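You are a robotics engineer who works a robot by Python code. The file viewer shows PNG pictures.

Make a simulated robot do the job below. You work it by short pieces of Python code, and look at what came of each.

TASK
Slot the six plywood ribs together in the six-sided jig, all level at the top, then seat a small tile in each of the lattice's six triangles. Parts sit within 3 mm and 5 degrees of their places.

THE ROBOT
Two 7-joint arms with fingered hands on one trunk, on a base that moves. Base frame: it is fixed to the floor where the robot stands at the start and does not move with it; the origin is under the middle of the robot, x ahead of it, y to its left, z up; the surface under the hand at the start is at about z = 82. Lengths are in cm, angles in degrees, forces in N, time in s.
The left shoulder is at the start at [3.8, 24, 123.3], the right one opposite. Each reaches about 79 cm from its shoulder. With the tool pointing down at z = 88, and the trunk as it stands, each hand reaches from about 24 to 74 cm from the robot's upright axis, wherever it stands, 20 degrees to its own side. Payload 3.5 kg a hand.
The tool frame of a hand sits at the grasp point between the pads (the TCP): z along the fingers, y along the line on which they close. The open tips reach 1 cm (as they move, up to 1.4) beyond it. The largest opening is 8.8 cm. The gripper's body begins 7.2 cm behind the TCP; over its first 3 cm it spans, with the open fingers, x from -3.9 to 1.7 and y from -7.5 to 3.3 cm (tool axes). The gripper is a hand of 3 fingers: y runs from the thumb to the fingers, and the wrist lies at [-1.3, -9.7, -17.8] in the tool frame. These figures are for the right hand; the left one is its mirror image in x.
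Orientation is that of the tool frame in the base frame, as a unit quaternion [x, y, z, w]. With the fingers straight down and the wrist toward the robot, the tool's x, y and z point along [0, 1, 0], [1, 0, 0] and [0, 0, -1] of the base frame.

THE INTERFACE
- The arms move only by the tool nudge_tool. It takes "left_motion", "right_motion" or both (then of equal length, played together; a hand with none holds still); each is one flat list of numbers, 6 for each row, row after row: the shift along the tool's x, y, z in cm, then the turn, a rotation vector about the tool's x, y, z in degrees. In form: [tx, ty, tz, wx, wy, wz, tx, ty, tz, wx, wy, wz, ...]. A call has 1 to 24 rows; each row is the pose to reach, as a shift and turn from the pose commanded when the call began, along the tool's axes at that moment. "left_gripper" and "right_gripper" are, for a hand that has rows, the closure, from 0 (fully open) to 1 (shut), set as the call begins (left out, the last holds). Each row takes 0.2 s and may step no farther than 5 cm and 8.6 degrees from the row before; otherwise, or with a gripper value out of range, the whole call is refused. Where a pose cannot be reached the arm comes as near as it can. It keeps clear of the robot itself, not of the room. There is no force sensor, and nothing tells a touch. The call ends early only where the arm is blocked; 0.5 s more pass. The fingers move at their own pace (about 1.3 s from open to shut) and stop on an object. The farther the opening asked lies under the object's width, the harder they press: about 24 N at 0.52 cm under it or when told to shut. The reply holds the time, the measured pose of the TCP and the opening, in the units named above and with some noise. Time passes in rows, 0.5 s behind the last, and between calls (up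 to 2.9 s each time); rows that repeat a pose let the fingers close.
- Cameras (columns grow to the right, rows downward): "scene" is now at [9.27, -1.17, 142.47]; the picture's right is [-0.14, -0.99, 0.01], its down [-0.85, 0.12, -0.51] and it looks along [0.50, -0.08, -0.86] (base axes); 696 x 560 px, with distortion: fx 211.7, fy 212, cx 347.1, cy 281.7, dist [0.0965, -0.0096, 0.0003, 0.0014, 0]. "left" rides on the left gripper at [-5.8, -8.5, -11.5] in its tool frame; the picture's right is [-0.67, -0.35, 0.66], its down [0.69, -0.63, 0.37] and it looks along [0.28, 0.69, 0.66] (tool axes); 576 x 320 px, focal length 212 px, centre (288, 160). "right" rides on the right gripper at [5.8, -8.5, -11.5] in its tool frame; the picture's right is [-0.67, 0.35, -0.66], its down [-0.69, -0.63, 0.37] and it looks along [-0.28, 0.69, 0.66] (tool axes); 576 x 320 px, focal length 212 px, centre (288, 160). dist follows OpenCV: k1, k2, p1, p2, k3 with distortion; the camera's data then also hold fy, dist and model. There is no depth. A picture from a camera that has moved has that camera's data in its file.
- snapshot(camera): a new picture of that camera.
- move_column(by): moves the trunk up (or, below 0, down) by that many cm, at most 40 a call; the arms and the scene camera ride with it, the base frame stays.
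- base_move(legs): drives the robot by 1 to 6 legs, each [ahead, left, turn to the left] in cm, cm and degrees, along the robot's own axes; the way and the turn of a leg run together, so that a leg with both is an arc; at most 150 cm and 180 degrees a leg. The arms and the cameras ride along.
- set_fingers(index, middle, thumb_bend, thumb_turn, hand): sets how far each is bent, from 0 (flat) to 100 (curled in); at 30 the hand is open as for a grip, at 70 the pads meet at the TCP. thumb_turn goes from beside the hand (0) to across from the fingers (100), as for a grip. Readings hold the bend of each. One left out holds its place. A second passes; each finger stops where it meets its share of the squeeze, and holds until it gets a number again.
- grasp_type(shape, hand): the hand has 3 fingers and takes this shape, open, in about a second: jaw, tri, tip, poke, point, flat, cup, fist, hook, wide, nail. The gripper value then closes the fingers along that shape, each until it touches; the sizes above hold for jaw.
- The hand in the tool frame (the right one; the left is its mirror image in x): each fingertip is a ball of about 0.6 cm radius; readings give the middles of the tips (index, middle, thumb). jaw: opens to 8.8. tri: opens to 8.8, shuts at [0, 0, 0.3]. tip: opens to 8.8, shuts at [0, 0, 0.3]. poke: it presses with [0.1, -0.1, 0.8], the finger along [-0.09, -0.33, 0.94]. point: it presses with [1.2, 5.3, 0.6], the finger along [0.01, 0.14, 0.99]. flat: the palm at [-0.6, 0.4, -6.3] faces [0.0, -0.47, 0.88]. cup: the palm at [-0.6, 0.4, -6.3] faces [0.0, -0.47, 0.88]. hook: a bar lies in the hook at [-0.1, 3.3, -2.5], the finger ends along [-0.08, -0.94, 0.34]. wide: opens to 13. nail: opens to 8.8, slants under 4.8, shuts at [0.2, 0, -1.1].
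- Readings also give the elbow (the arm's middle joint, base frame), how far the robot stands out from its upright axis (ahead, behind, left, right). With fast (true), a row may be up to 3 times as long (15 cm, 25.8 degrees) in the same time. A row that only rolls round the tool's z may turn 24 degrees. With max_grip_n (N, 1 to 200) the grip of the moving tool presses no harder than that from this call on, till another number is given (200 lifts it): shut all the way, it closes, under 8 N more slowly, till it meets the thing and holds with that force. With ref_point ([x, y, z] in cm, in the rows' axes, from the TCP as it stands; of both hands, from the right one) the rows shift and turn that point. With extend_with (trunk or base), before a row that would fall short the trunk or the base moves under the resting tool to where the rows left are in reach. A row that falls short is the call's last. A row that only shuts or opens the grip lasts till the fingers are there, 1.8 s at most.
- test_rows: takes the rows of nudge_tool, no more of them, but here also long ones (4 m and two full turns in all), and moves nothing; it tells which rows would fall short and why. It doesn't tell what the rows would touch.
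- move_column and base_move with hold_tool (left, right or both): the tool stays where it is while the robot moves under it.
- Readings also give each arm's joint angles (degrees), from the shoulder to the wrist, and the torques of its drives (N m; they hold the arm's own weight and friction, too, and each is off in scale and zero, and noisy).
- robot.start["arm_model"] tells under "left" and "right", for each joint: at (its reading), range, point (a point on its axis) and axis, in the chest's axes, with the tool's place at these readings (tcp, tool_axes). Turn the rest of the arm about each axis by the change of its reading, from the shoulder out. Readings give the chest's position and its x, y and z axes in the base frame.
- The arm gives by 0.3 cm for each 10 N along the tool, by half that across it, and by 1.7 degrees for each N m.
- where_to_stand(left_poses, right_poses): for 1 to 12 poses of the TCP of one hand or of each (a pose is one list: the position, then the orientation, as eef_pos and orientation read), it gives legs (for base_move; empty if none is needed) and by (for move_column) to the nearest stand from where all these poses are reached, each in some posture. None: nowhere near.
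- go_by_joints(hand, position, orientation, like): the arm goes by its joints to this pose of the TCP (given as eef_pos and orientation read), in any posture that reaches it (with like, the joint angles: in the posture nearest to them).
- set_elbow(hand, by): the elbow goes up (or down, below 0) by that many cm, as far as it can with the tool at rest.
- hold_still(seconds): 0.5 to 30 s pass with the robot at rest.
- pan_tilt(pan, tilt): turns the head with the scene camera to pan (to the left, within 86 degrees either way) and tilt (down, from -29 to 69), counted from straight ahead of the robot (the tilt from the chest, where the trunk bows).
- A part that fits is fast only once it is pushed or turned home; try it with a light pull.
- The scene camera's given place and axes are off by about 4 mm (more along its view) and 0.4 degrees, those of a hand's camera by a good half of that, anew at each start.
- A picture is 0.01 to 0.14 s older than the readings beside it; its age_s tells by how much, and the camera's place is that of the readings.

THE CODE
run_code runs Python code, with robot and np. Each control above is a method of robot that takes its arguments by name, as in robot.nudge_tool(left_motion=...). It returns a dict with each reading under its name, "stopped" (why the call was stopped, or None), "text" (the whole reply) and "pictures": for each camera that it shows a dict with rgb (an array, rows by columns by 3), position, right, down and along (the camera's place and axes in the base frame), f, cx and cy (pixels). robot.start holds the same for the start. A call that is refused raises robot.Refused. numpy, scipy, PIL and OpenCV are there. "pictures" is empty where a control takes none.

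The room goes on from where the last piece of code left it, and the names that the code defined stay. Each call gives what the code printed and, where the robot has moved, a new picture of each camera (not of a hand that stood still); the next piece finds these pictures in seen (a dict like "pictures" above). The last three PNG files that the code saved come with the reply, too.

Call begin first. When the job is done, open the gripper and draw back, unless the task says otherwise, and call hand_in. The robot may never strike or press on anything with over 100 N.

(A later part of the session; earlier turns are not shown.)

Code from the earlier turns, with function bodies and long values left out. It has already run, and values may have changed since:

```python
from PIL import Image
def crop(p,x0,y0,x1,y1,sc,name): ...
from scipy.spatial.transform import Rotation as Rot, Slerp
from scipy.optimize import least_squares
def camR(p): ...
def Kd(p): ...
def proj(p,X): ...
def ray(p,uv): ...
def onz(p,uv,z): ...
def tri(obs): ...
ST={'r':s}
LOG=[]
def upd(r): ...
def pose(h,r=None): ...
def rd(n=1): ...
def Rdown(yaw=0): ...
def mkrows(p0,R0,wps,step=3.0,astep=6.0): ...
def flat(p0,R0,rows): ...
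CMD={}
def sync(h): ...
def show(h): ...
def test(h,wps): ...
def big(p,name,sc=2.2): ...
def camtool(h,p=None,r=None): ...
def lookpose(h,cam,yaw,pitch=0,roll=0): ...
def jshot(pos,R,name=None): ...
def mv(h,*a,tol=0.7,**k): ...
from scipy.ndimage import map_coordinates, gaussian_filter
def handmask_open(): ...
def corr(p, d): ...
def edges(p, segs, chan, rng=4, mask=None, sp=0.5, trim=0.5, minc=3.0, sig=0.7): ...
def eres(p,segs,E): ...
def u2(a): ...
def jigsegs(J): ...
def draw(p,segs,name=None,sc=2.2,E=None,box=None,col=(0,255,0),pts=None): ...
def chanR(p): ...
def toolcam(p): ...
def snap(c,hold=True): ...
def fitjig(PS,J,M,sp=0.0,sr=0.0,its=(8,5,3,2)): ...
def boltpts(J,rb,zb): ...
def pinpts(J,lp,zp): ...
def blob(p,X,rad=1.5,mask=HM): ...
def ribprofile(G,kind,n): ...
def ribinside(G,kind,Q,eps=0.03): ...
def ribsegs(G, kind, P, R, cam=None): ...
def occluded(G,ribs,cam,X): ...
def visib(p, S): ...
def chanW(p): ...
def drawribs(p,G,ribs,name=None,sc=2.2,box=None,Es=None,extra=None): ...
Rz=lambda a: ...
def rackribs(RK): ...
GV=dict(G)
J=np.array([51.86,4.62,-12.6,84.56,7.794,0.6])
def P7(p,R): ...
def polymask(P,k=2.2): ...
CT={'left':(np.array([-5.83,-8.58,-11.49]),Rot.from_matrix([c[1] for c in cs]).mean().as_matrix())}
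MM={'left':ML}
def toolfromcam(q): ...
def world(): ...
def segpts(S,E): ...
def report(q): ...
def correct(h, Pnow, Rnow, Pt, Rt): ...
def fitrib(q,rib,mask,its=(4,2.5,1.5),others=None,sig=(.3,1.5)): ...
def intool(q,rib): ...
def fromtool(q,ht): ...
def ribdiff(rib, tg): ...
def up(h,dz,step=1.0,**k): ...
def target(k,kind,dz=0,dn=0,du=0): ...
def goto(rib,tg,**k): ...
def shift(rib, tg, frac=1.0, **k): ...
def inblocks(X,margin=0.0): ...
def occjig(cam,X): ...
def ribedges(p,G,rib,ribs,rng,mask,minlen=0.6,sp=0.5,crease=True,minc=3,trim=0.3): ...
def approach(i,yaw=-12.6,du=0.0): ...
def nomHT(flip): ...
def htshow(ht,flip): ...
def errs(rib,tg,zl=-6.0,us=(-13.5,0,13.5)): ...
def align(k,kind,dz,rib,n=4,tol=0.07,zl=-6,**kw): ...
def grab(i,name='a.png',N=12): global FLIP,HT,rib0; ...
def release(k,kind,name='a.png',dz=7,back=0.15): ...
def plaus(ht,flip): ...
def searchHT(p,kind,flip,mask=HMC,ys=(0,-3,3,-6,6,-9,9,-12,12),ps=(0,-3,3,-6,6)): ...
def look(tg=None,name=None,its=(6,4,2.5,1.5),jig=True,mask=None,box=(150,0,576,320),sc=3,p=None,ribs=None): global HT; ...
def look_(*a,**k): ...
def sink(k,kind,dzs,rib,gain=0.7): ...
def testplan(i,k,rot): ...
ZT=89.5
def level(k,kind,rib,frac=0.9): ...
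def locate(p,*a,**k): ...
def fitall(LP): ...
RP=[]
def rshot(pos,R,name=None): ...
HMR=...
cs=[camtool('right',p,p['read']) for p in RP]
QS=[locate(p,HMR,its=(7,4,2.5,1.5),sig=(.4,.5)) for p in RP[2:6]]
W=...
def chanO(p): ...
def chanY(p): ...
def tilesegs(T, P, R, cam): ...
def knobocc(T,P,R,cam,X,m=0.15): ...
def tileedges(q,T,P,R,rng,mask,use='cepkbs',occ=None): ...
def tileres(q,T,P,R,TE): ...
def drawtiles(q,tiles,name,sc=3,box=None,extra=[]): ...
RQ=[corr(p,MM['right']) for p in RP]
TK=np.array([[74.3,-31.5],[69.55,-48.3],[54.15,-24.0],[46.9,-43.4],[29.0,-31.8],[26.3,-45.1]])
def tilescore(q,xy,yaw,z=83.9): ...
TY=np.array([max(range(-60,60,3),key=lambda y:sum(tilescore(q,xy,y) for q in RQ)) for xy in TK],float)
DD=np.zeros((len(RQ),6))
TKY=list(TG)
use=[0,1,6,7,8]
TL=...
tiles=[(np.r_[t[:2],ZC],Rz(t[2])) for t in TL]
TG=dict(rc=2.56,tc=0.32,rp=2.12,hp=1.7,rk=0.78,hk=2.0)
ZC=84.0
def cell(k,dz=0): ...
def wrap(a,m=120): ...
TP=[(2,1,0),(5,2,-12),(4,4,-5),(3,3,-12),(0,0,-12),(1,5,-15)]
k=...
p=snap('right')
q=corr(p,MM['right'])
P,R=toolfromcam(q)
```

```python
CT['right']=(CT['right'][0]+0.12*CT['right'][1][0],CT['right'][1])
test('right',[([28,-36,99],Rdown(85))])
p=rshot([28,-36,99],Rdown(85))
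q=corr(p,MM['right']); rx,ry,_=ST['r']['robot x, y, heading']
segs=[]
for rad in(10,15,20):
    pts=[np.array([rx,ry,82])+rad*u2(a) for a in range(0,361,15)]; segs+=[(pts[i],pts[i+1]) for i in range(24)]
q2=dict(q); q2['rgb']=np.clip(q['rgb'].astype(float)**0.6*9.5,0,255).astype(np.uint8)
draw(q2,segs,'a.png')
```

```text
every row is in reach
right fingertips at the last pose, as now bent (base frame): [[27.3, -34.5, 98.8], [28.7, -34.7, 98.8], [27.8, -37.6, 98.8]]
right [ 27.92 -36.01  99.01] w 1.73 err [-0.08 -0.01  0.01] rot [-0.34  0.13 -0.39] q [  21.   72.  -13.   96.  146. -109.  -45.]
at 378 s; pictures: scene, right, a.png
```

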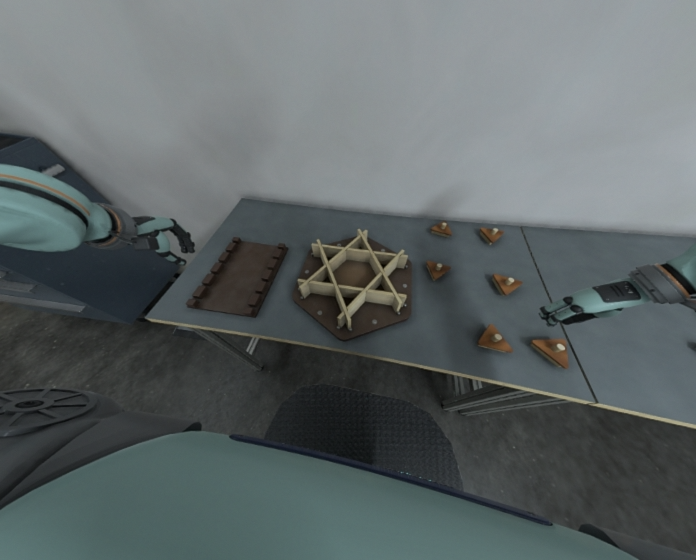

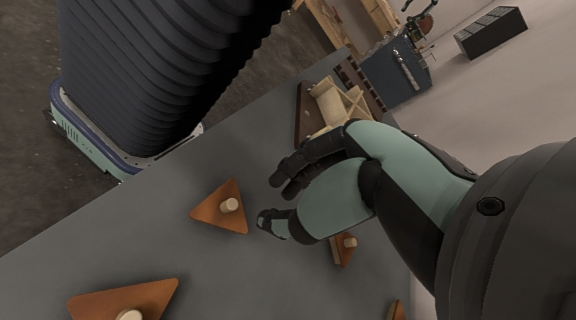

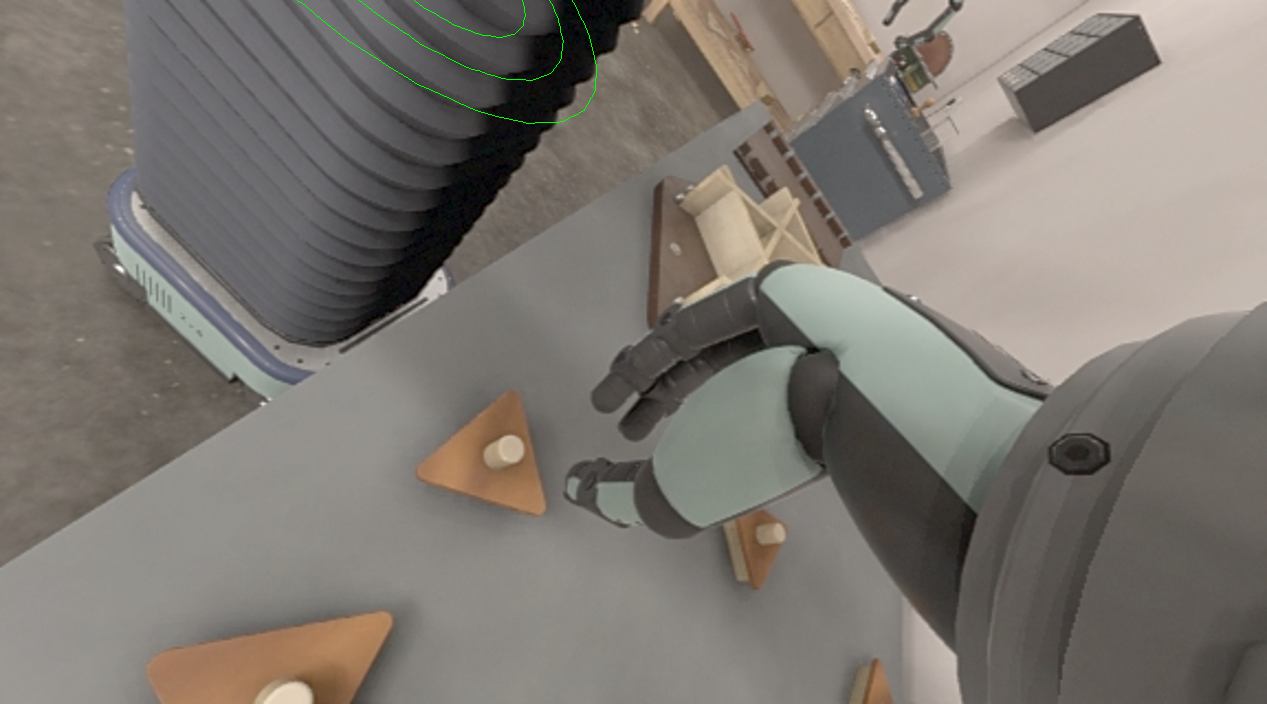

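```python
ps=snap('scene'); rx,ry,hd=ST['r']['robot x, y, heading']; print(rx,ry,hd)
def torob(X): return Rz(-hd).apply(X-[rx,ry,0])
out=[(267,428),(272,410),(283,397),(300,387),(320,384),(350,388),(385,394),(415,403),(437,418),(452,440),(460,470)]
print(torob(onz(ps,out,82))[:,:2].T)
print('table edge',torob(onz(ps,[(200,329),(345,355),(480,379),(590,401)],82))[:,:2].T)
sil=np.array([(640,15),(600,68),(570,108),(540,140),(505,180),(470,230),(440,265)])/2.2
r_=ray(q,sil); c=torob(q['position']); r_=Rz(-hd).apply(r_)
for y in(0,10): 
    t=(y-c[1])/r_[:,1]; print(y,(c+r_*t[:,None])[:,[0,2]].T)
crop(ps,230,330,500,500,4,'a.png')
```

```text
-1.28 8.82 -12.6
[[  8.08  11.45  14.37  17.11  18.6   19.03  19.33  18.85  16.88  13.53   8.99]
 [ 20.51  20.75  19.13  15.64  10.76   2.96  -5.89 -13.12 -17.97 -20.75 -21.62]]
table edge [[ 27.48  26.76  27.49  27.88]
 [ 49.31   5.67 -29.11 -51.63]]
0 [[19.24 19.36 19.48 19.08 18.72 19.1  18.79]
 [94.52 88.55 83.26 77.75 69.94 59.14 48.8 ]]
10 [[16.15 16.29 16.43 15.95 15.52 15.98 15.6 ]
 [91.09 83.84 77.4  70.71 61.22 48.09 35.52]]
at 378 s; pictures: scene, a.png
```

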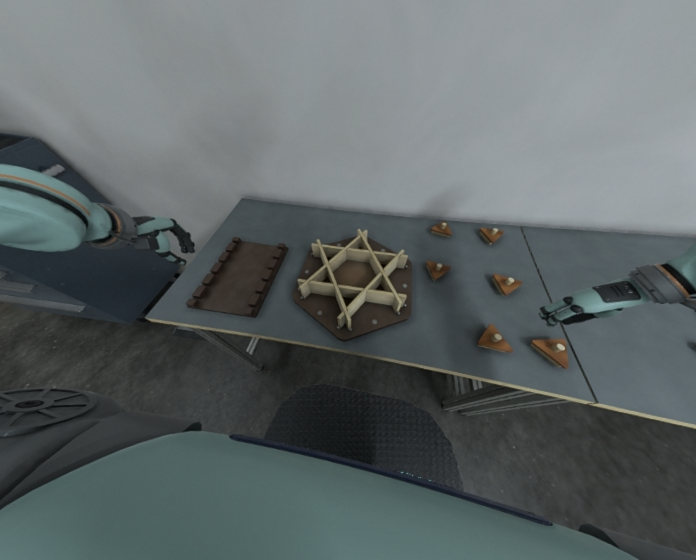

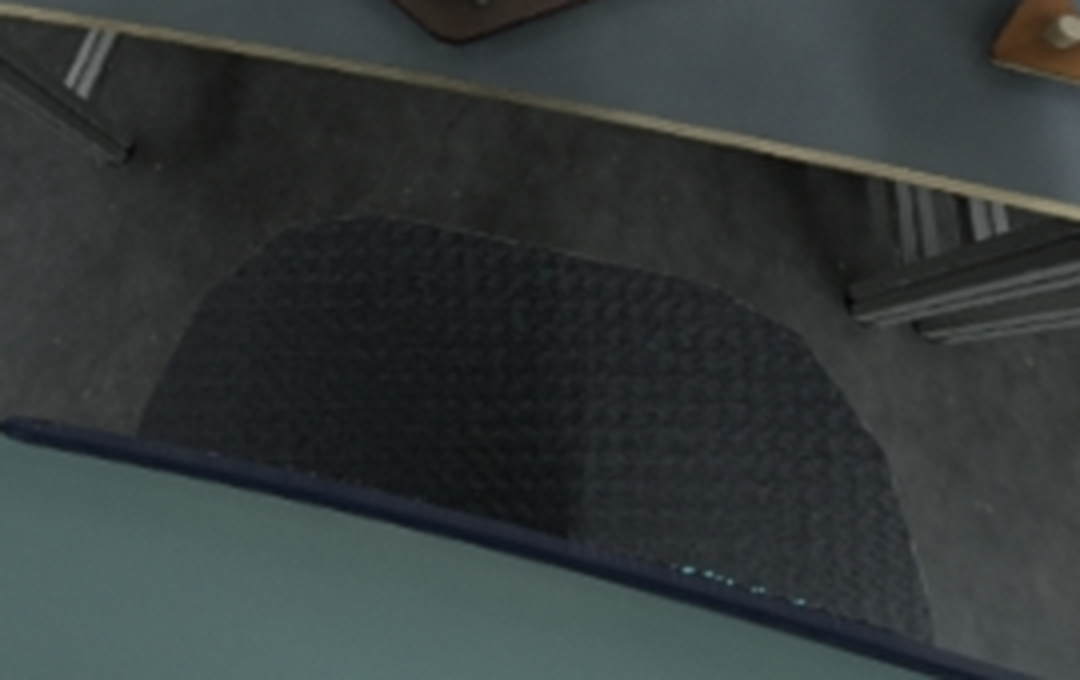

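```python
HMT=polymask([(1267,290),(1140,330),(1040,385),(895,278),(785,250),(700,290),(625,335),(585,385),(590,420),(615,445),(560,460),(540,490),(545,530),(625,545),(690,550),(830,495),(935,660),(940,704),(1267,704)])
def fittile(q,P,R,mask,its=(8,4,2.5,1.5),sig=(1,1,.1,.3,.3,5),use='cepkbs',occ=None):
    x=np.zeros(6); ap=lambda x:(P+R.apply(x[:3]),R*Rot.from_rotvec(np.radians(x[3:])))
    for rng in its:
        TE=tileedges(q,TG,*ap(x),rng,mask,use,occ)
        f=lambda x:np.r_[tileres(q,TG,*ap(x),TE)/0.4,x/np.array(sig)]
        o=least_squares(f,x,loss='cauchy' if rng<3 else 'soft_l1'); x=o.x
    sd=np.sqrt(np.diag(np.linalg.inv(o.jac.T@o.jac)))
    return ap(x),dict(x=x,res=np.median(abs(o.fun[:-6]))*0.4,n=len(o.fun)-6,sd=sd,tags=[t for t,_ in TE if t[0] in 'cep'],E=np.concatenate([E for _,E in TE]))
def yawof(R): v=R.apply([1,0,0.]); return np.degrees(np.arctan2(v[1],v[0]))
def tapproach(t,R0,zs=(88.0,85.35),hi=95):
    global TILE
    TILE=(np.r_[TL[t,:2],ZC],Rz(TL[t,2])); c=TL[t,:2]; P,R=CMD['right']
    mv('right',wps=[([P[0],P[1],max(P[2],hi)],R),([c[0],c[1],hi],R0),([c[0],c[1],91],R0)],grip=0.58)
    for z in zs:
        p=snap('right'); q=corr(p,MM['right']); TILE,inf=fittile(q,*TILE,HMT); P,R=toolfromcam(q)
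        print('tile',TILE[0],'yaw %.1f res %.2f n %d'%(yawof(TILE[1]),inf['res'],inf['n']),'tool-tile',P-TILE[0])
        mv('right',*correct('right',P,R,TILE[0]+[0,0,z-ZC],R0),step=1.0)
    p=snap('right'); q=corr(p,MM['right']); TILE,inf=fittile(q,*TILE,HMT,use='cep'); P,R=toolfromcam(q)
    print('tile',TILE[0],'yaw %.1f res %.2f n %d'%(yawof(TILE[1]),inf['res'],inf['n']),'tool-tile',P-TILE[0])
    return q
def ttest(t,k,R0):
    d=wrap(cell(k)[1]-TL[t,2]); a=np.r_[TL[t,:2],85.2]; b=cell(k)[0]+[0,0,1.1]; R1=Rz(d)*R0
    test('right',[(np.r_[a[:2],96],R0),(a,R0),(np.r_[a[:2],97],R0),(np.r_[b[:2],97],R1),(b,R1)])
ttest(4,4,Rdown(0)); ttest(5,3,Rdown(10))
q=tapproach(4,Rdown(0),zs=(88.0,))
drawtiles(q,[TILE],'a.png',6,(170,120,370,300))
```

```text
every row is in reach
right fingertips at the last pose, as now bent (base frame): [[46.2, -2.3, 90.7], [46.2, -3.7, 90.7], [43.2, -3.2, 90.7]]
every row is in reach
right fingertips at the last pose, as now bent (base frame): [[43.2, 7.4, 90.7], [43.0, 6.0, 90.7], [40.1, 7.0, 90.7]]
right [ 28.97 -31.97  91.17] w 3.67 err [-0.22  0.02  0.17] rot [0.16 0.16 0.24] q [ -3.  62.  -9. 124.  64. -70.  44.]
tile [ 29.02 -31.69  84.52] yaw -16.2 res 0.12 n 68 tool-tile [-0.03 -0.18  6.59]
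right [ 29.18 -31.84  88.61] w 3.67 err [-0.04 -0.03  0.2 ] rot [ 0.16 -0.21 -0.22] q [ -3.  59. -11. 122.  59. -67.  42.]
tile [ 28.57 -32.88  84.53] yaw -0.1 res 0.48 n 5 tool-tile [0.43 1.12 3.94]
at 385 s; pictures: scene, right, a.png
```

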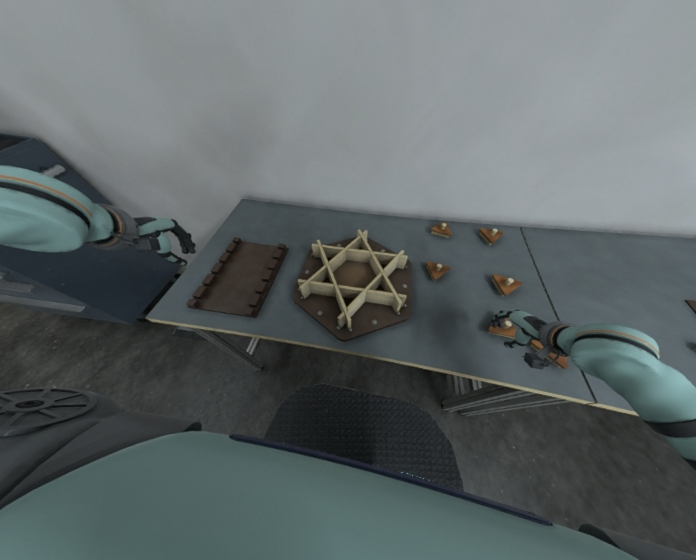

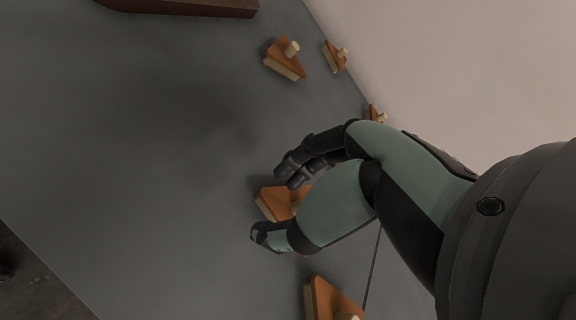

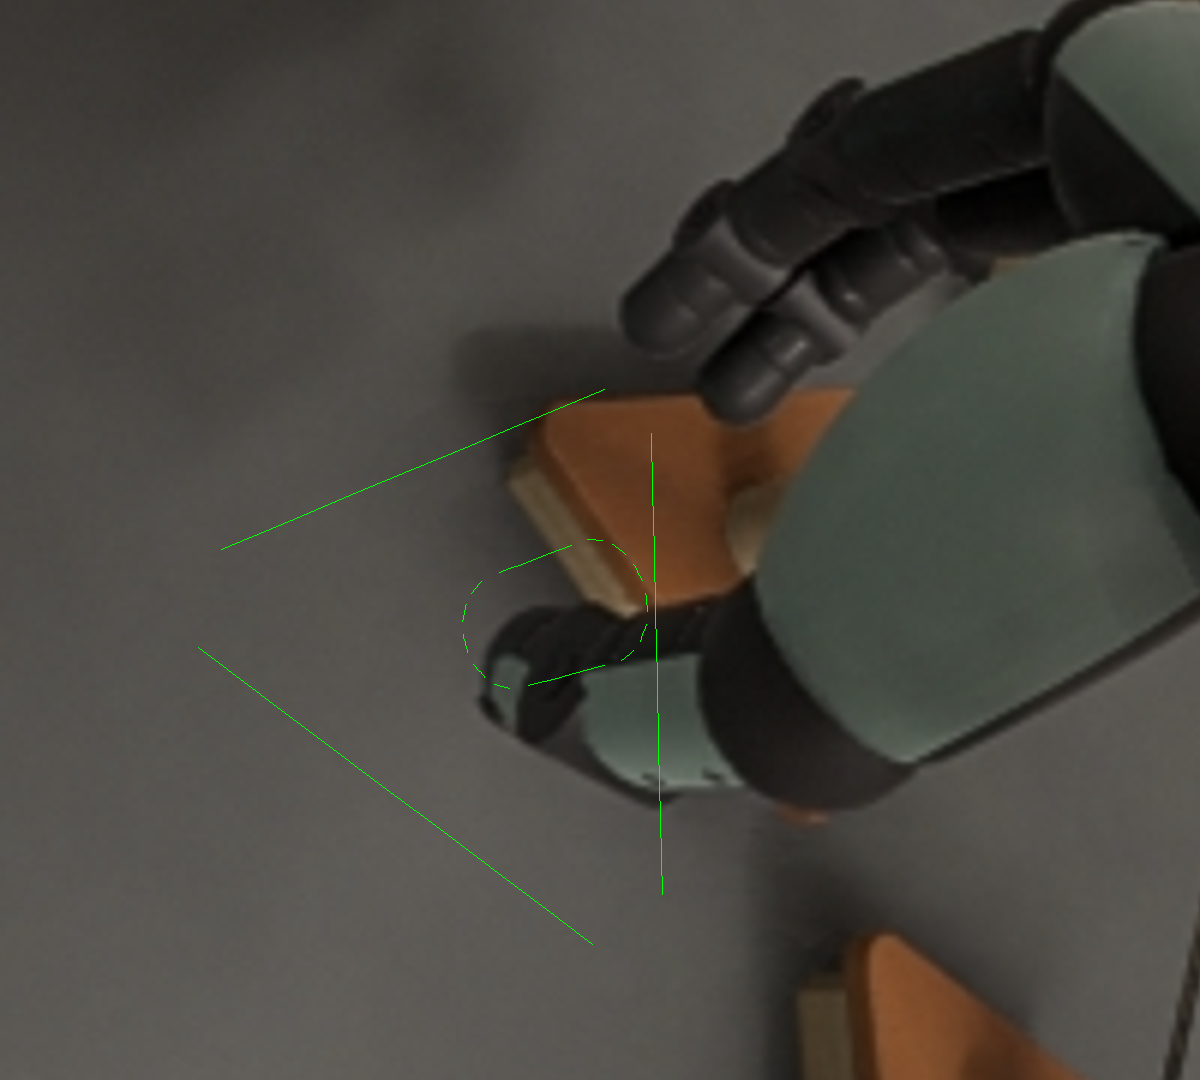

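```python
qa=corr(LOG[-2],MM['right']); qb=corr(LOG[-1],MM['right'])
t0=(np.r_[TL[4,:2],ZC],Rz(TL[4,2]))
a=drawtiles(qa,[t0],None,3.2,(150,120,350,320)); b=drawtiles(qb,[t0],None,3.2,(150,120,350,320))
im=Image.new('RGB',(1280,640)); im.paste(a,(0,0)); im.paste(b,(640,0)); im.save('a.png')
sa=[p for p in LOG if p['cam']=='scene'][-1]
a=draw(sa,[],None,5,None,(460,270,588,390)); b=draw(seen['scene'],[],None,5,None,(460,270,588,390))
im=Image.new('RGB',(1280,600)); im.paste(a,(0,0)); im.paste(b,(640,0)); im.save('b.png')
print(LOG[-2]['position'],LOG[-1]['position'],LOG[-2]['read']['right_eef_pos'],LOG[-1]['read']['right_eef_pos'],LOG[-1]['age_s'])
print(ST['r']['text'])
```

```text
[ 20.48 -26.14 102.73] [ 20.43 -25.96  99.99] [28.97, -31.98, 91.18] [29.17, -31.84, 88.61] 0.027
t: 385.0
left_eef_pos: [42.06, 41.91, 107.99]
left_orientation: [0.706, 0.708, -0.002, 0.0]
left_width: 2.24
left_shape: jaw
left_bend: [61.0, 61.0, 59.0, 100.0]
left_fingertips: [[-0.39, 1.64, 0.31], [0.89, 1.64, 0.32], [0.03, -1.71, 0.19]]
left_joint angles: [27.9, 129.7, -42.9, 136.1, 77.2, -37.6, 79.3]
left_joint torques: [4.57, 6.54, 2.95, -1.69, -0.23, 0.02, 0.13]
left_elbow: [11.62, 55.44, 141.1]
right_eef_pos: [29.17, -31.84, 88.61]
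right_orientation: [0.709, 0.705, 0.002, 0.002]
right_width: 3.67
right_shape: tri
right_bend: [53.0, 53.0, 53.0, 100.0]
right_fingertips: [[0.69, 2.33, 0.33], [-0.7, 2.53, 0.21], [0.0, -2.43, 0.26]]
right_joint angles: [-3.2, 58.9, -11.4, 122.0, 58.9, -67.1, 41.7]
right_joint torques: [6.04, 8.07, 3.69, 1.65, -0.11, 0.18, 0.04]
right_elbow: [-8.57, -40.19, 107.28]
trunk travel left (down, up): [-30.8, 14.6]
robot x, y, heading: [-1.28, 8.82, -12.6]
stands out: [43.8, 26.0, 55.9, 57.3]
chest position: [-2.09, 9.09, 123.38]
chest axes: [[0.9745, -0.2168, -0.0585], [0.2171, 0.9761, -0.0001], [0.0571, -0.0126, 0.9983]]
head pan, tilt: [10.0, 51.9]
at 385 s; pictures: a.png, b.png
```

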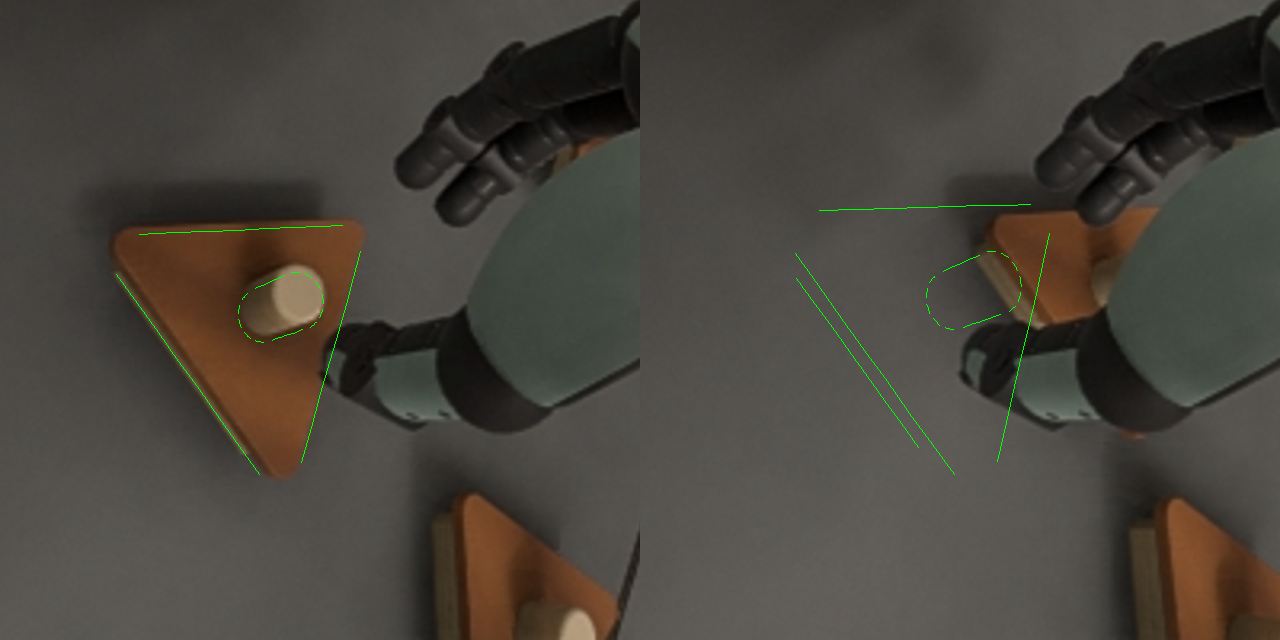

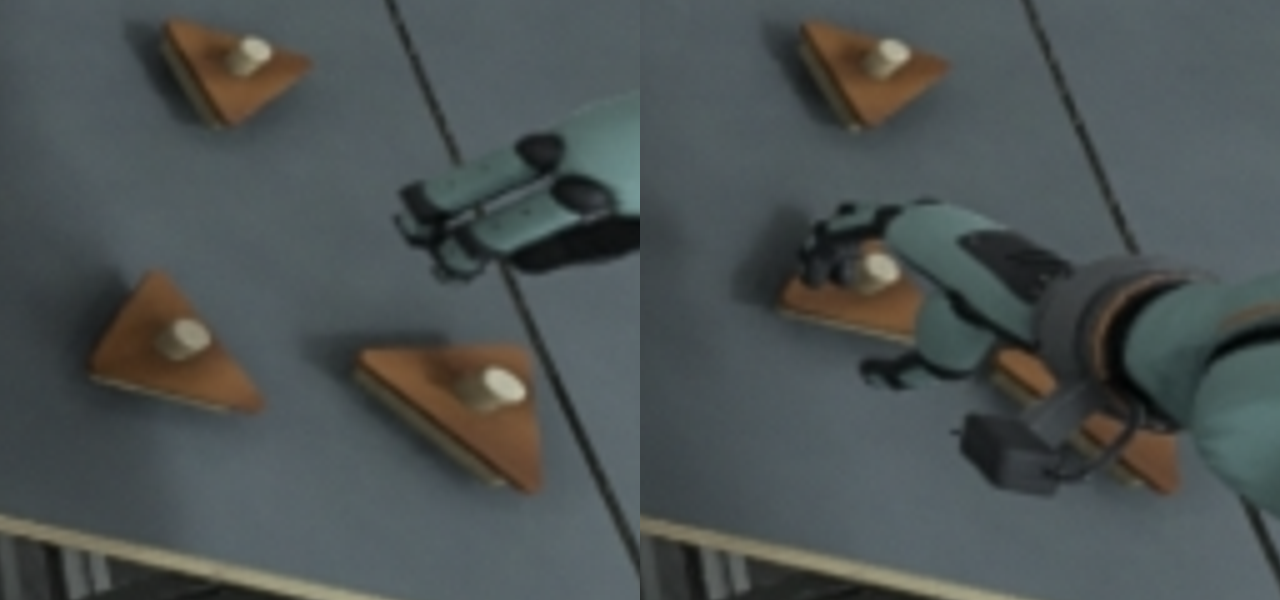

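```python
up('right',4,1.0)
mv('right',[30,-37,94],Rdown(0))
def findtile(q,xy,mask=HMT,span=6):
    ch=gaussian_filter(chanO(q),1); best=None
    loc=np.array([r_*u2(120*j) for j in range(3) for r_ in(1.6,2.8,4.0)]+[2.2*u2(60+120*j)+s_*u2(150+120*j) for j in range(3) for s_ in(-2.5,0,2.5)])
    outp=np.array([3.3*u2(60+120*j)+s_*u2(150+120*j) for j in range(3) for s_ in(-3,0,3)])
    gx=np.arange(-span,span+.1,0.4); C=np.array([(xy[0]+a,xy[1]+b,ZC+0.2) for a in gx for b in gx])
    def val(L):
        uv=proj(q,(C[:,None]+L[None]).reshape(-1,3)); u=np.clip(uv[:,0].astype(int),0,575); v=np.clip(uv[:,1].astype(int),0,319)
        ok=(uv[:,0]>0)&(uv[:,0]<575)&(uv[:,1]>0)&(uv[:,1]<319)&~mask[v,u]
        return (np.clip((ch[v,u]-40)/25,-1,1)*ok).reshape(len(C),-1).sum(1)
    for y in range(-60,60,4):
        s_=val(Rz(y).apply(loc))-val(Rz(y).apply(outp)); i=np.argmax(s_)
        if best is None or s_[i]>best[0]: best=(s_[i],C[i],y)
    return best
TQ=[]
for pos,yaw in (([30,-37,94],0),([34,-39,93],-30),([33,-38,92],30)):
    mv('right',pos,Rdown(yaw),quiet=True); p=snap('right'); q=corr(p,MM['right']); TQ.append(q)
    b=findtile(q,[31.5,-35]); T,inf=fittile(q,b[1],Rz(b[2]),HMT,sig=(1,1,1,.3,.3,5)); print(b,T[0],yawof(T[1]),inf['res'],inf['n'],inf['sd'])
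drawtiles(q,[T]+[(np.r_[t[:2],ZC],Rz(t[2])) for t in TL[[0,1,2,3,5]]],'a.png',3,(0,0,426,320))
```

```text
right [ 29.03 -31.78  92.49] w 3.67 err [-0.19  0.03  0.08] rot [ 0.16 -0.21 -0.22] q [ -2.  64.  -7. 127.  66. -72.  46.]
right [ 29.88 -37.16  94.02] w 3.67 err [-0.12 -0.16  0.02] rot [ 0.08 -0.24 -0.32] q [ -3.  69.  -3. 119.  75. -66.  36.]
(np.float64(27.0), array([ 32.7, -36.2,  84.2]), -20) [ 32.46 -36.01  84.96] -15.768282235572006 0.0373698377190575 80 [0.03 0.01 0.05 0.26 0.28 0.2 ]
(np.float64(27.0), array([ 32.7, -36.2,  84.2]), -16) [ 32.92 -36.29  84.  ] -15.596210179716483 0.07828151038631141 87 [0.01 0.01 0.04 0.31 0.29 0.14]
(np.float64(26.0), array([ 32.7, -36.2,  84.2]), -20) [ 32.79 -36.15  84.36] -15.529723801379847 0.10054117035840303 87 [0.02 0.01 0.04 0.47 0.26 0.21]
at 393 s; pictures: scene, right, a.png
```

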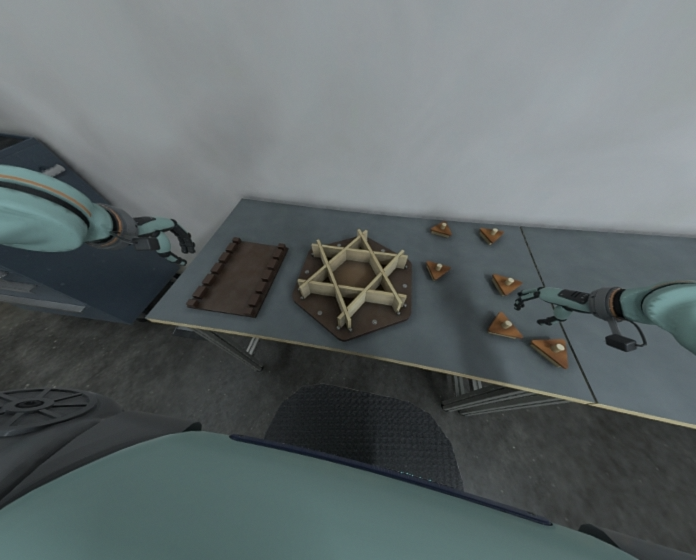

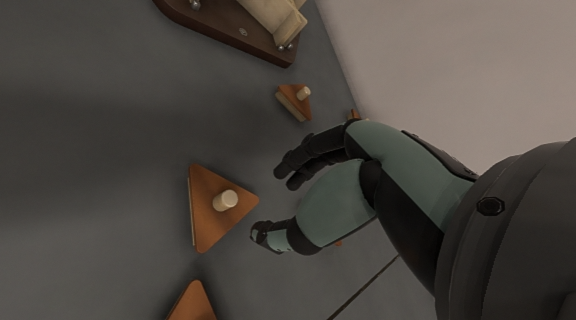

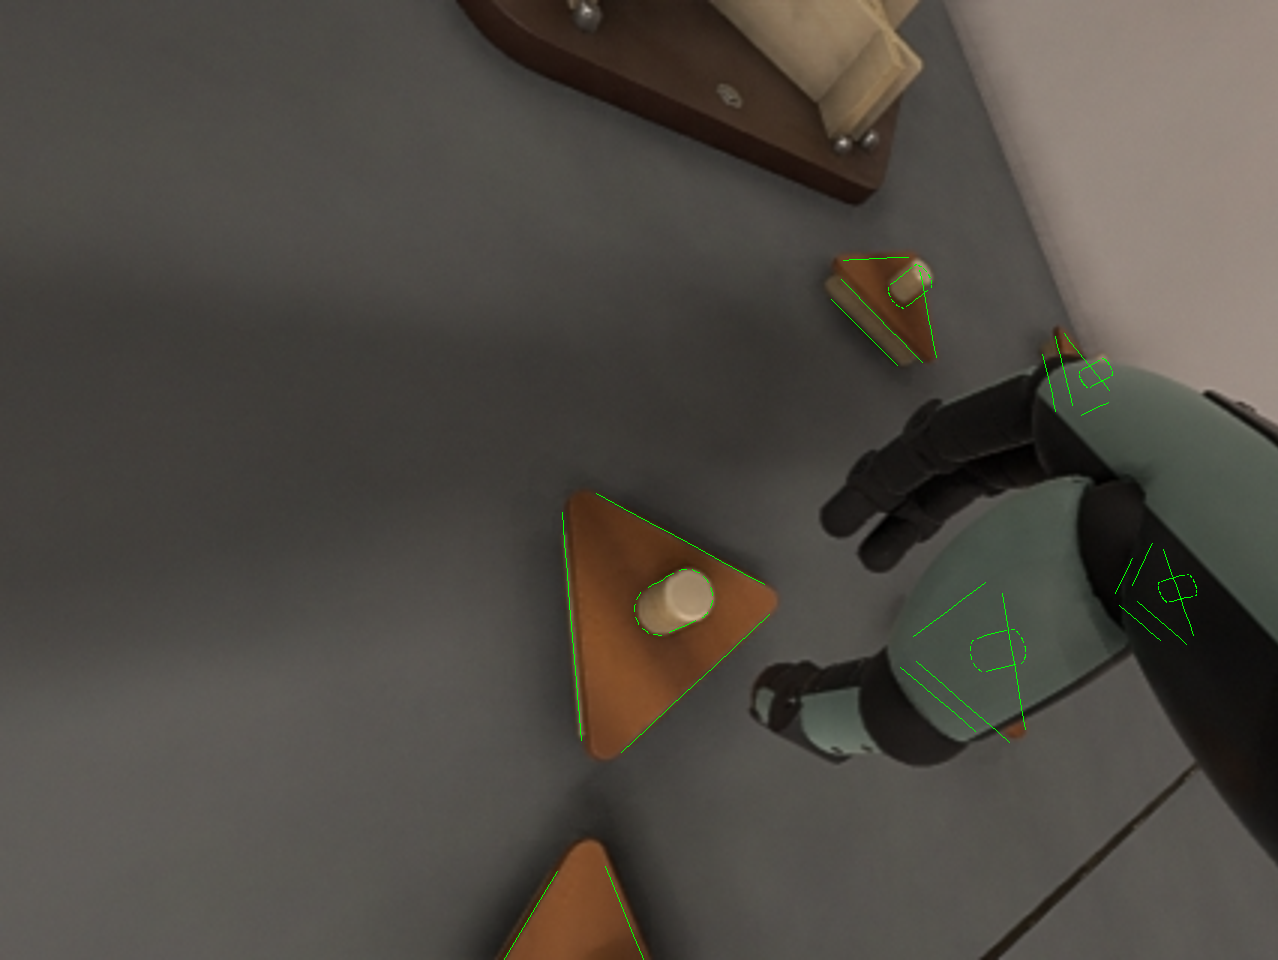

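```python
TL[4]=[32.9,-36.27,-15.6]
PSx=TQ+[RQ[0],RQ[1],RQ[6],RQ[7],RQ[8]]; MS=[HMT]*3+[HMR]*5; DD=np.zeros((len(PSx),6)); TG2=dict(TG); Z2=ZC; TL2=TL.copy()
for rng in(3,2,1.5):
    TE={(i,t):(tileedges(corr(q,DD[i]),TG2,np.r_[TL2[t,:2],Z2],Rz(TL2[t,2]),rng,MS[i]) if (t!=4 or i<3) else []) for i,q in enumerate(PSx) for t in range(2,6)}
    def f(x):
        T=dict(zip(TKY,x[:6])); zc=x[6]; tl=x[7:25].reshape(6,3); dd=x[25:].reshape(-1,6); r=[]
        for i,q0 in enumerate(PSx):
            q=corr(q0,dd[i])
            for t in range(2,6):
                if TE[i,t]: r.append(tileres(q,T,np.r_[tl[t,:2],zc],Rz(tl[t,2]),TE[i,t])/0.6)
        r+=[(dd/np.array([.08]*3+[.12]*3)).ravel(),(tl-TL).ravel()/3]
        return np.concatenate(r)
    o=least_squares(f,np.r_[[TG2[k] for k in TKY],Z2,TL2.ravel(),DD.ravel()],loss='soft_l1',max_nfev=8)
    TG2=dict(zip(TKY,o.x[:6])); Z2=o.x[6]; TL2=o.x[7:25].reshape(6,3); DD=o.x[25:].reshape(-1,6)
    print(o.x[:7],np.median(abs(o.fun))*0.6)
print(TL2); print(DD)
```

```text
[ 2.53  0.43  2.    1.77  0.75  1.93 84.3 ] 0.21474839701910395
[ 2.53  0.37  2.13  1.67  0.76  1.94 84.31] 0.17751932708568177
[ 2.53  0.36  2.17  1.64  0.76  1.93 84.31] 0.17935737820948736
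[[ 74.78 -31.69 -27.22]
 [ 70.19 -48.87  40.7 ]
 [ 53.89 -24.25  35.66]
 [ 47.08 -43.67  32.51]
 [ 32.89 -36.23 -15.76]
 [ 26.47 -45.18  61.83]]
[[-0.1  -0.03 -0.07 -0.27  0.08 -0.08]
 [ 0.02 -0.05 -0.07 -0.08  0.14  0.04]
 [ 0.01  0.07  0.09 -0.03  0.03  0.02]
 [ 0.06 -0.01 -0.04  0.01  0.17 -0.06]
 [-0.06  0.03 -0.02 -0.13  0.1  -0.21]
 [-0.05  0.27  0.09  0.01 -0.04 -0.14]
 [ 0.02 -0.01 -0.08 -0.   -0.03 -0.08]
 [ 0.15  0.05  0.08 -0.08 -0.07 -0.05]]
at 393 s; pictures: none, as the robot has not moved
```

```python
TG=dict(rc=2.54,tc=0.37,rp=2.13,hp=1.65,rk=0.77,hk=1.95); ZC=84.25; TL[2:]=TL2[2:]
def seetile(T,use='cepkbs',span=6):
    p=snap('right'); q=corr(p,MM['right']); b=findtile(q,T[0][:2],span=span)
    if np.linalg.norm(b[1][:2]-T[0][:2])>1.2 and b[0]>12: print('MOVED?',b); T=(np.r_[b[1][:2],ZC],Rz(b[2]))
    T,inf=fittile(q,np.r_[T[0][:2],ZC],Rz(yawof(T[1])),HMT,sig=(1,1,.015,.05,.05,5),use=use); P,R=toolfromcam(q)
    print('tile',T[0],'yaw %.1f res %.2f n %d'%(yawof(T[1]),inf['res'],inf['n']),'score',b[0],'tool-tile',P-T[0])
    return q,T,inf
def tapproach(t,R0,hi=95):
    global TILE
    TILE=(np.r_[TL[t,:2],ZC],Rz(TL[t,2])); c=TL[t,:2]; P,R=CMD['right']
    mv('right',wps=[([P[0],P[1],max(P[2],hi)],R),([c[0],c[1],hi],R0),([c[0],c[1],91],R0)],grip=0.58)
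    for dz in(4.0,2.9,1.35):
        T0=TILE; q,TILE,inf=seetile(TILE); P,R=toolfromcam(q)
        if inf['n']<30 or np.linalg.norm((TILE[0]-T0[0])[:2])>1.2: print('halt'); return q,False
        mv('right',*correct('right',P,R,TILE[0]+[0,0,dz],R0),step=0.8,quiet=True)
    q,TILE,inf=seetile(TILE,use='cep',span=3); show('right')
    return q,True
q,ok=tapproach(4,Rdown(0))
drawtiles(q,[TILE],'a.png',6,(170,120,370,300))
```

```text
right [ 32.77 -36.15  90.99] w 3.67 err [-0.12  0.08 -0.01] rot [-0.16  0.16 -0.16] q [  6.  66. -13. 114.  69. -64.  37.]
tile [ 32.61 -36.06  84.69] yaw -15.7 res 0.10 n 64 score 25.0 tool-tile [ 0.04 -0.01  6.36]
tile [ 32.97 -36.19  84.24] yaw -15.8 res 0.12 n 65 score 22.738640593293297 tool-tile [-0.34  0.13  4.42]
tile [ 33.06 -36.19  84.07] yaw -15.7 res 0.15 n 69 score 18.939945929523418 tool-tile [ 0.   -0.01  3.03]
tile [ 32.91 -36.31  84.24] yaw -15.7 res 0.27 n 53 score 16.316605461782675 tool-tile [ 0.1  -0.    1.15]
right [ 33.05 -36.39  85.49] w 3.67 err [-0.13 -0.06  0.05] rot [ 0.02 -0.14 -0.07] q [  5.  60. -17. 106.  62. -57.  31.]
at 399 s; pictures: scene, right, a.png
```

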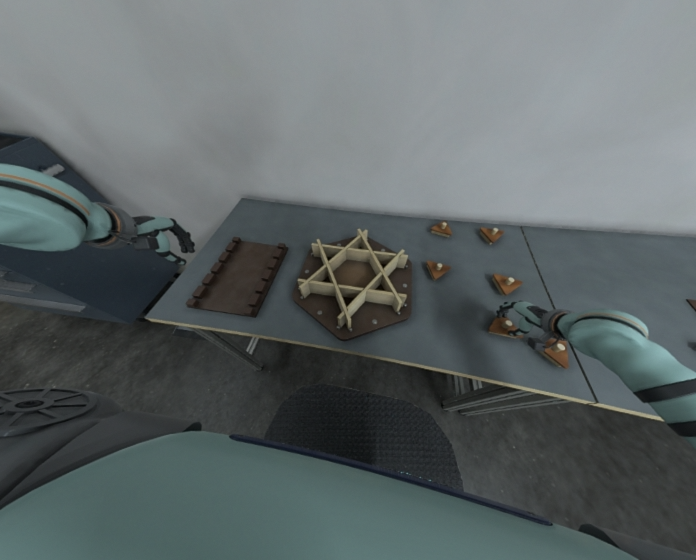

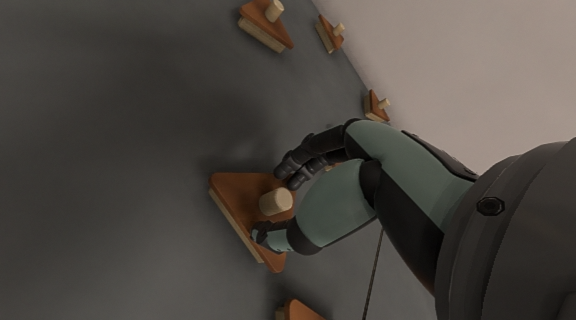

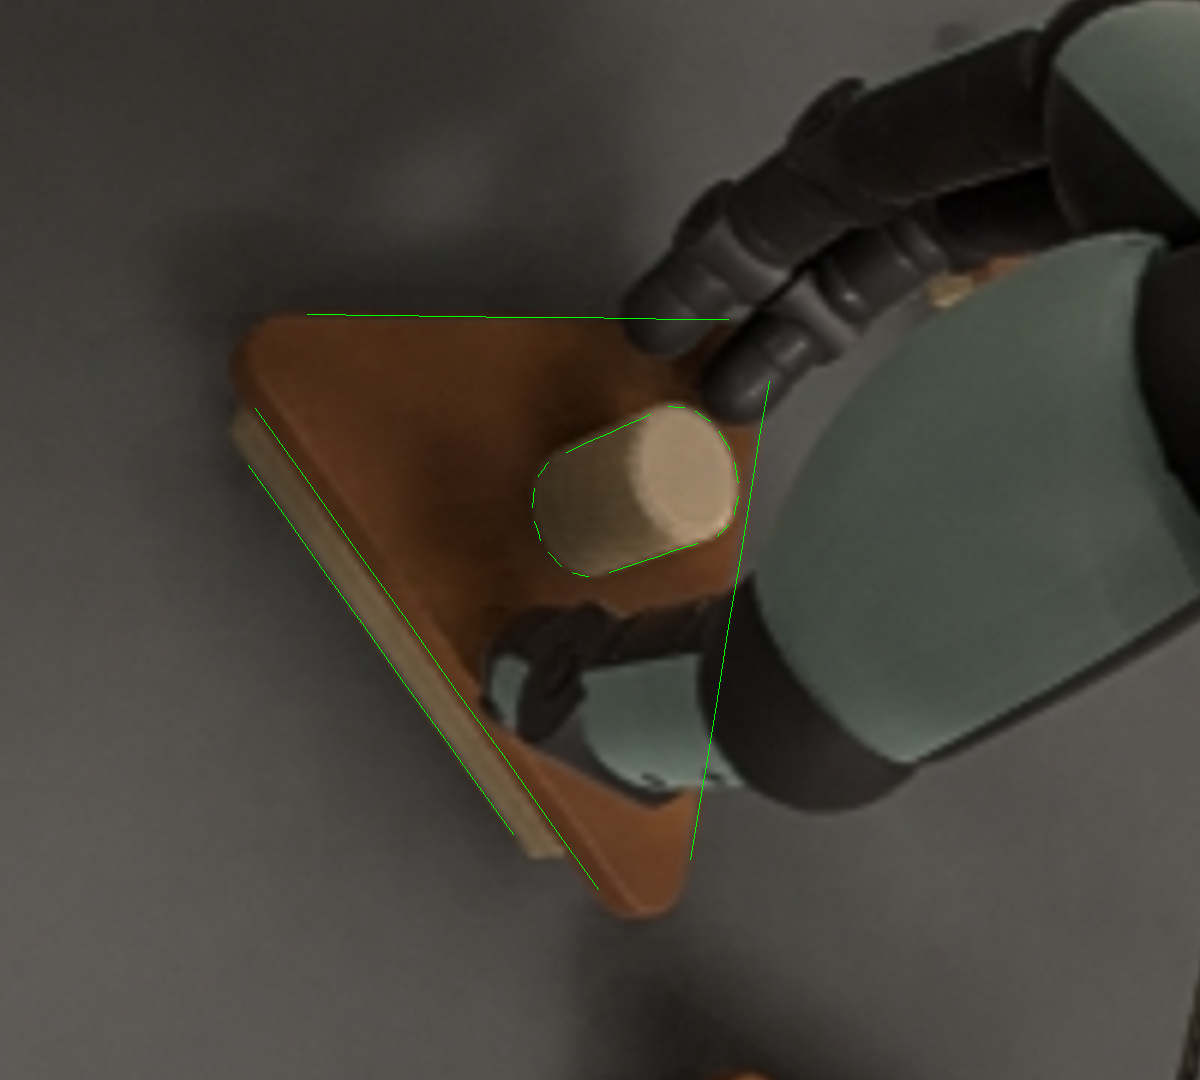

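```python
def rob(r,c): return np.sign(r)*c*np.sqrt(np.log1p((r/c)**2))
def fittile(q,P,R,mask,its=(8,4,2.5,1.5),sig=(1,1,.1,.3,.3,5),use='cepkbs',occ=None,x0=None):
    x=np.zeros(6) if x0 is None else x0; ap=lambda x:(P+R.apply(x[:3]),R*Rot.from_rotvec(np.radians(x[3:])))
    for rng in its:
        TE=tileedges(q,TG,*ap(x),rng,mask,use,occ)
        f=lambda x:np.r_[rob(tileres(q,TG,*ap(x),TE),0.7 if rng<3 else 2)/0.7,x/np.array(sig)]
        o=least_squares(f,x); x=o.x
    sd=np.sqrt(np.diag(np.linalg.inv(o.jac.T@o.jac)))
    return ap(x),dict(x=x,res=np.median(abs(tileres(q,TG,*ap(x),TE))),n=len(o.fun)-6,sd=sd,tags=[t for t,_ in TE if t[0] in 'cep'],E=np.concatenate([E for _,E in TE]))
up('right',0.1,quiet=True)
P,R=toolfromcam(q); YH=yawof(TILE[1])-yawof(R*Rdown(0).inv())
mv('right',grip=0.72,hold=1,quiet=True,max_grip_n=8); mv('right',grip=1.0,hold=4)
upd(robot.hold_still(seconds=1)); print(ST['r']['right_width'],ST['r']['right_fingertips'])
pa=snap('right')
up('right',2.4,0.6,quiet=True); up('right',3,1.0); print(ST['r']['right_width'],ST['r']['right_fingertips'])
pb=snap('right')
a=draw(pa,[],None,4,None,(180,140,340,300)); b=draw(pb,[],None,4,None,(180,140,340,300))
im=Image.new('RGB',(1280,640)); im.paste(a,(0,0)); im.paste(b,(640,0)); im.save('a.png')
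```

```text
right [ 33.01 -36.38  85.65] w 0.97 err [-0.17 -0.05  0.11] rot [ 0.02 -0.14 -0.07] q [  5.  60. -17. 106.  63. -58.  31.]
0.96 [[0.66, 1.13, 0.41], [-0.86, 0.92, 0.2], [-0.03, -1.06, 0.27]]
right [ 33.09 -36.33  91.08] w 0.85 err [-0.09  0.    0.14] rot [ 0.02 -0.14 -0.07] q [  6.  65. -13. 112.  69. -64.  36.]
0.85 [[0.66, 1.13, 0.41], [-0.83, 0.99, 0.29], [-0.21, -1.08, 0.16]]
at 407 s; pictures: scene, right, a.png
```

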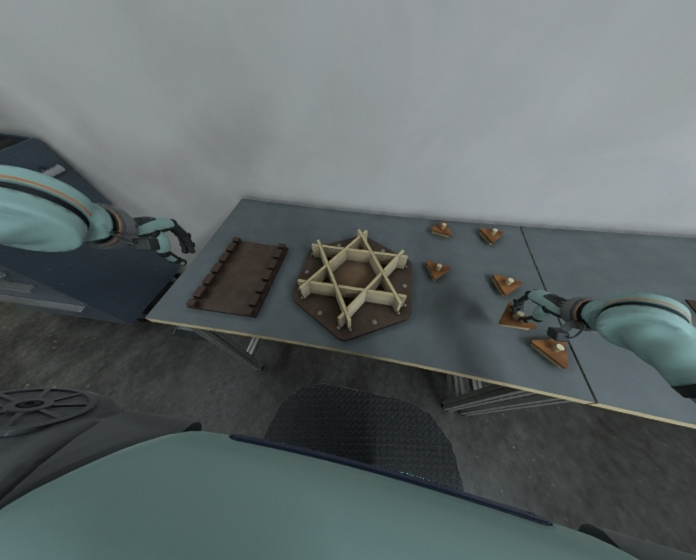

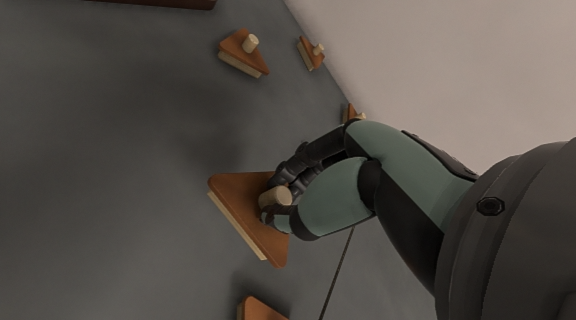

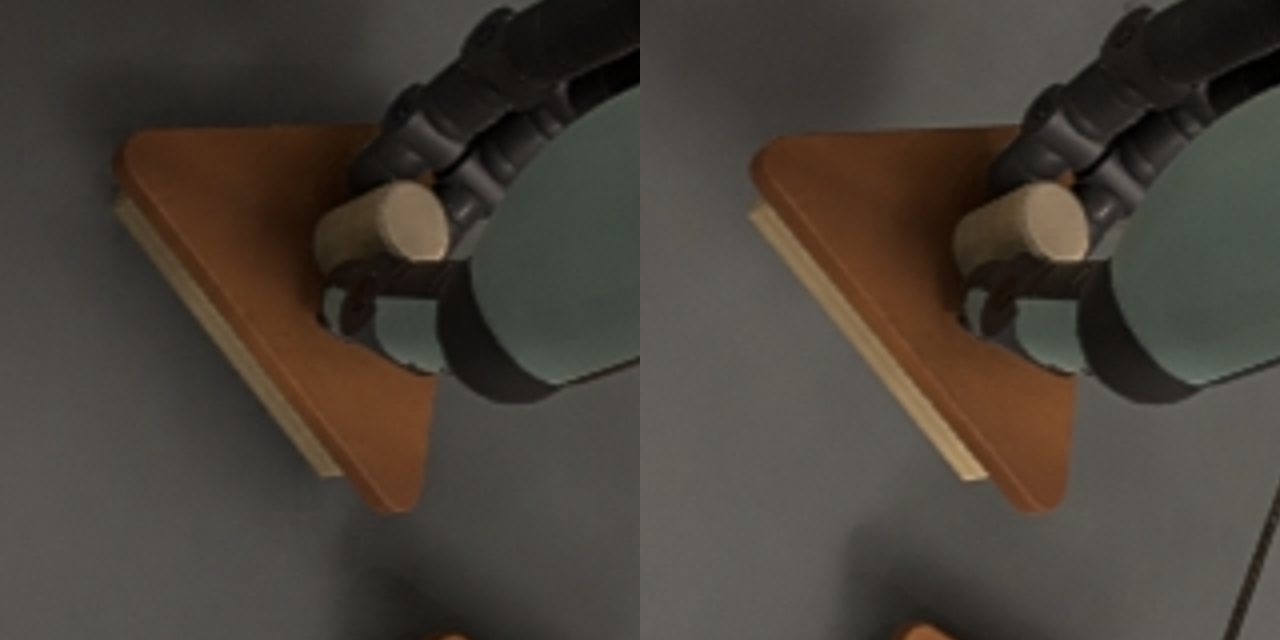

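```python
HMG=polymask([(576,130),(518,150),(473,175),(407,126),(357,114),(318,132),(290,148),(276,160),(273,170),(265,182),(266,187),(276,184.5),(284,183),(292,188),(294,197),(291,203),(270,203),(261,206),(257,220),(261,228),(280,236),(289,235),(300,243),(316,243),(377,225),(425,300),(427,320),(576,320)],1)
def fithand(p,TH,its=(6,4,2.5,1.5),mask=None,occ=None):
    # TH: tile pose in the tool frame; prior: knob between the tips, level
    q=corr(p,MM['right']); P,R=toolfromcam(q)
    Rl=Rdown(0).inv()*Rz(yawof(Rdown(0)*TH[1])); P0=np.array([-0.03,0.1,1.3])
    x0=np.r_[Rl.inv().apply(TH[0]-P0),(Rl.inv()*TH[1]).as_rotvec(degrees=True)]
    T,inf=fittile(q,P+R.apply(P0),R*Rl,HMG if mask is None else mask,its,sig=(.08,.08,.3,2.5,2.5,10),x0=x0,occ=occ)
    return (R.inv().apply(T[0]-P),R.inv()*T[1]),inf
def thshow(TH):
    Rw=Rdown(0)*TH[1]; z=Rw.apply([0,0,1.]); return TH[0],'yaw %.1f'%yawof(Rw),'lean',np.degrees(z[:2])
TH=(np.array([0,0.1,1.3]),Rdown(0).inv()*Rz(YH))
for p in(pa,pb):
    TH,inf=fithand(p,TH); print(*thshow(TH),inf['res'],inf['n'],inf['sd'],inf['tags'])
def tileworld(q,TH):
    P,R=toolfromcam(q); return P+R.apply(TH[0]),R*TH[1]
q=corr(pb,MM['right']); draw(q,list(tilesegs(TG,*tileworld(q,TH),q['position']).values()),'a.png',7,inf['E'],(190,150,330,290))
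```

```text
[ 0.26 -0.04  1.55] yaw -14.3 lean [-4.73  1.61] 0.3011119165289532 43 [0.06 0.02 0.1  0.83 1.3  0.5 ] ['c0', 'e1', 'c2']
[ 0.23 -0.06  1.65] yaw -12.9 lean [-4.12  2.11] 0.26811675890636844 45 [0.06 0.02 0.1  0.86 1.3  0.49] ['c0', 'e1', 'c2']
at 407 s; pictures: a.png
```

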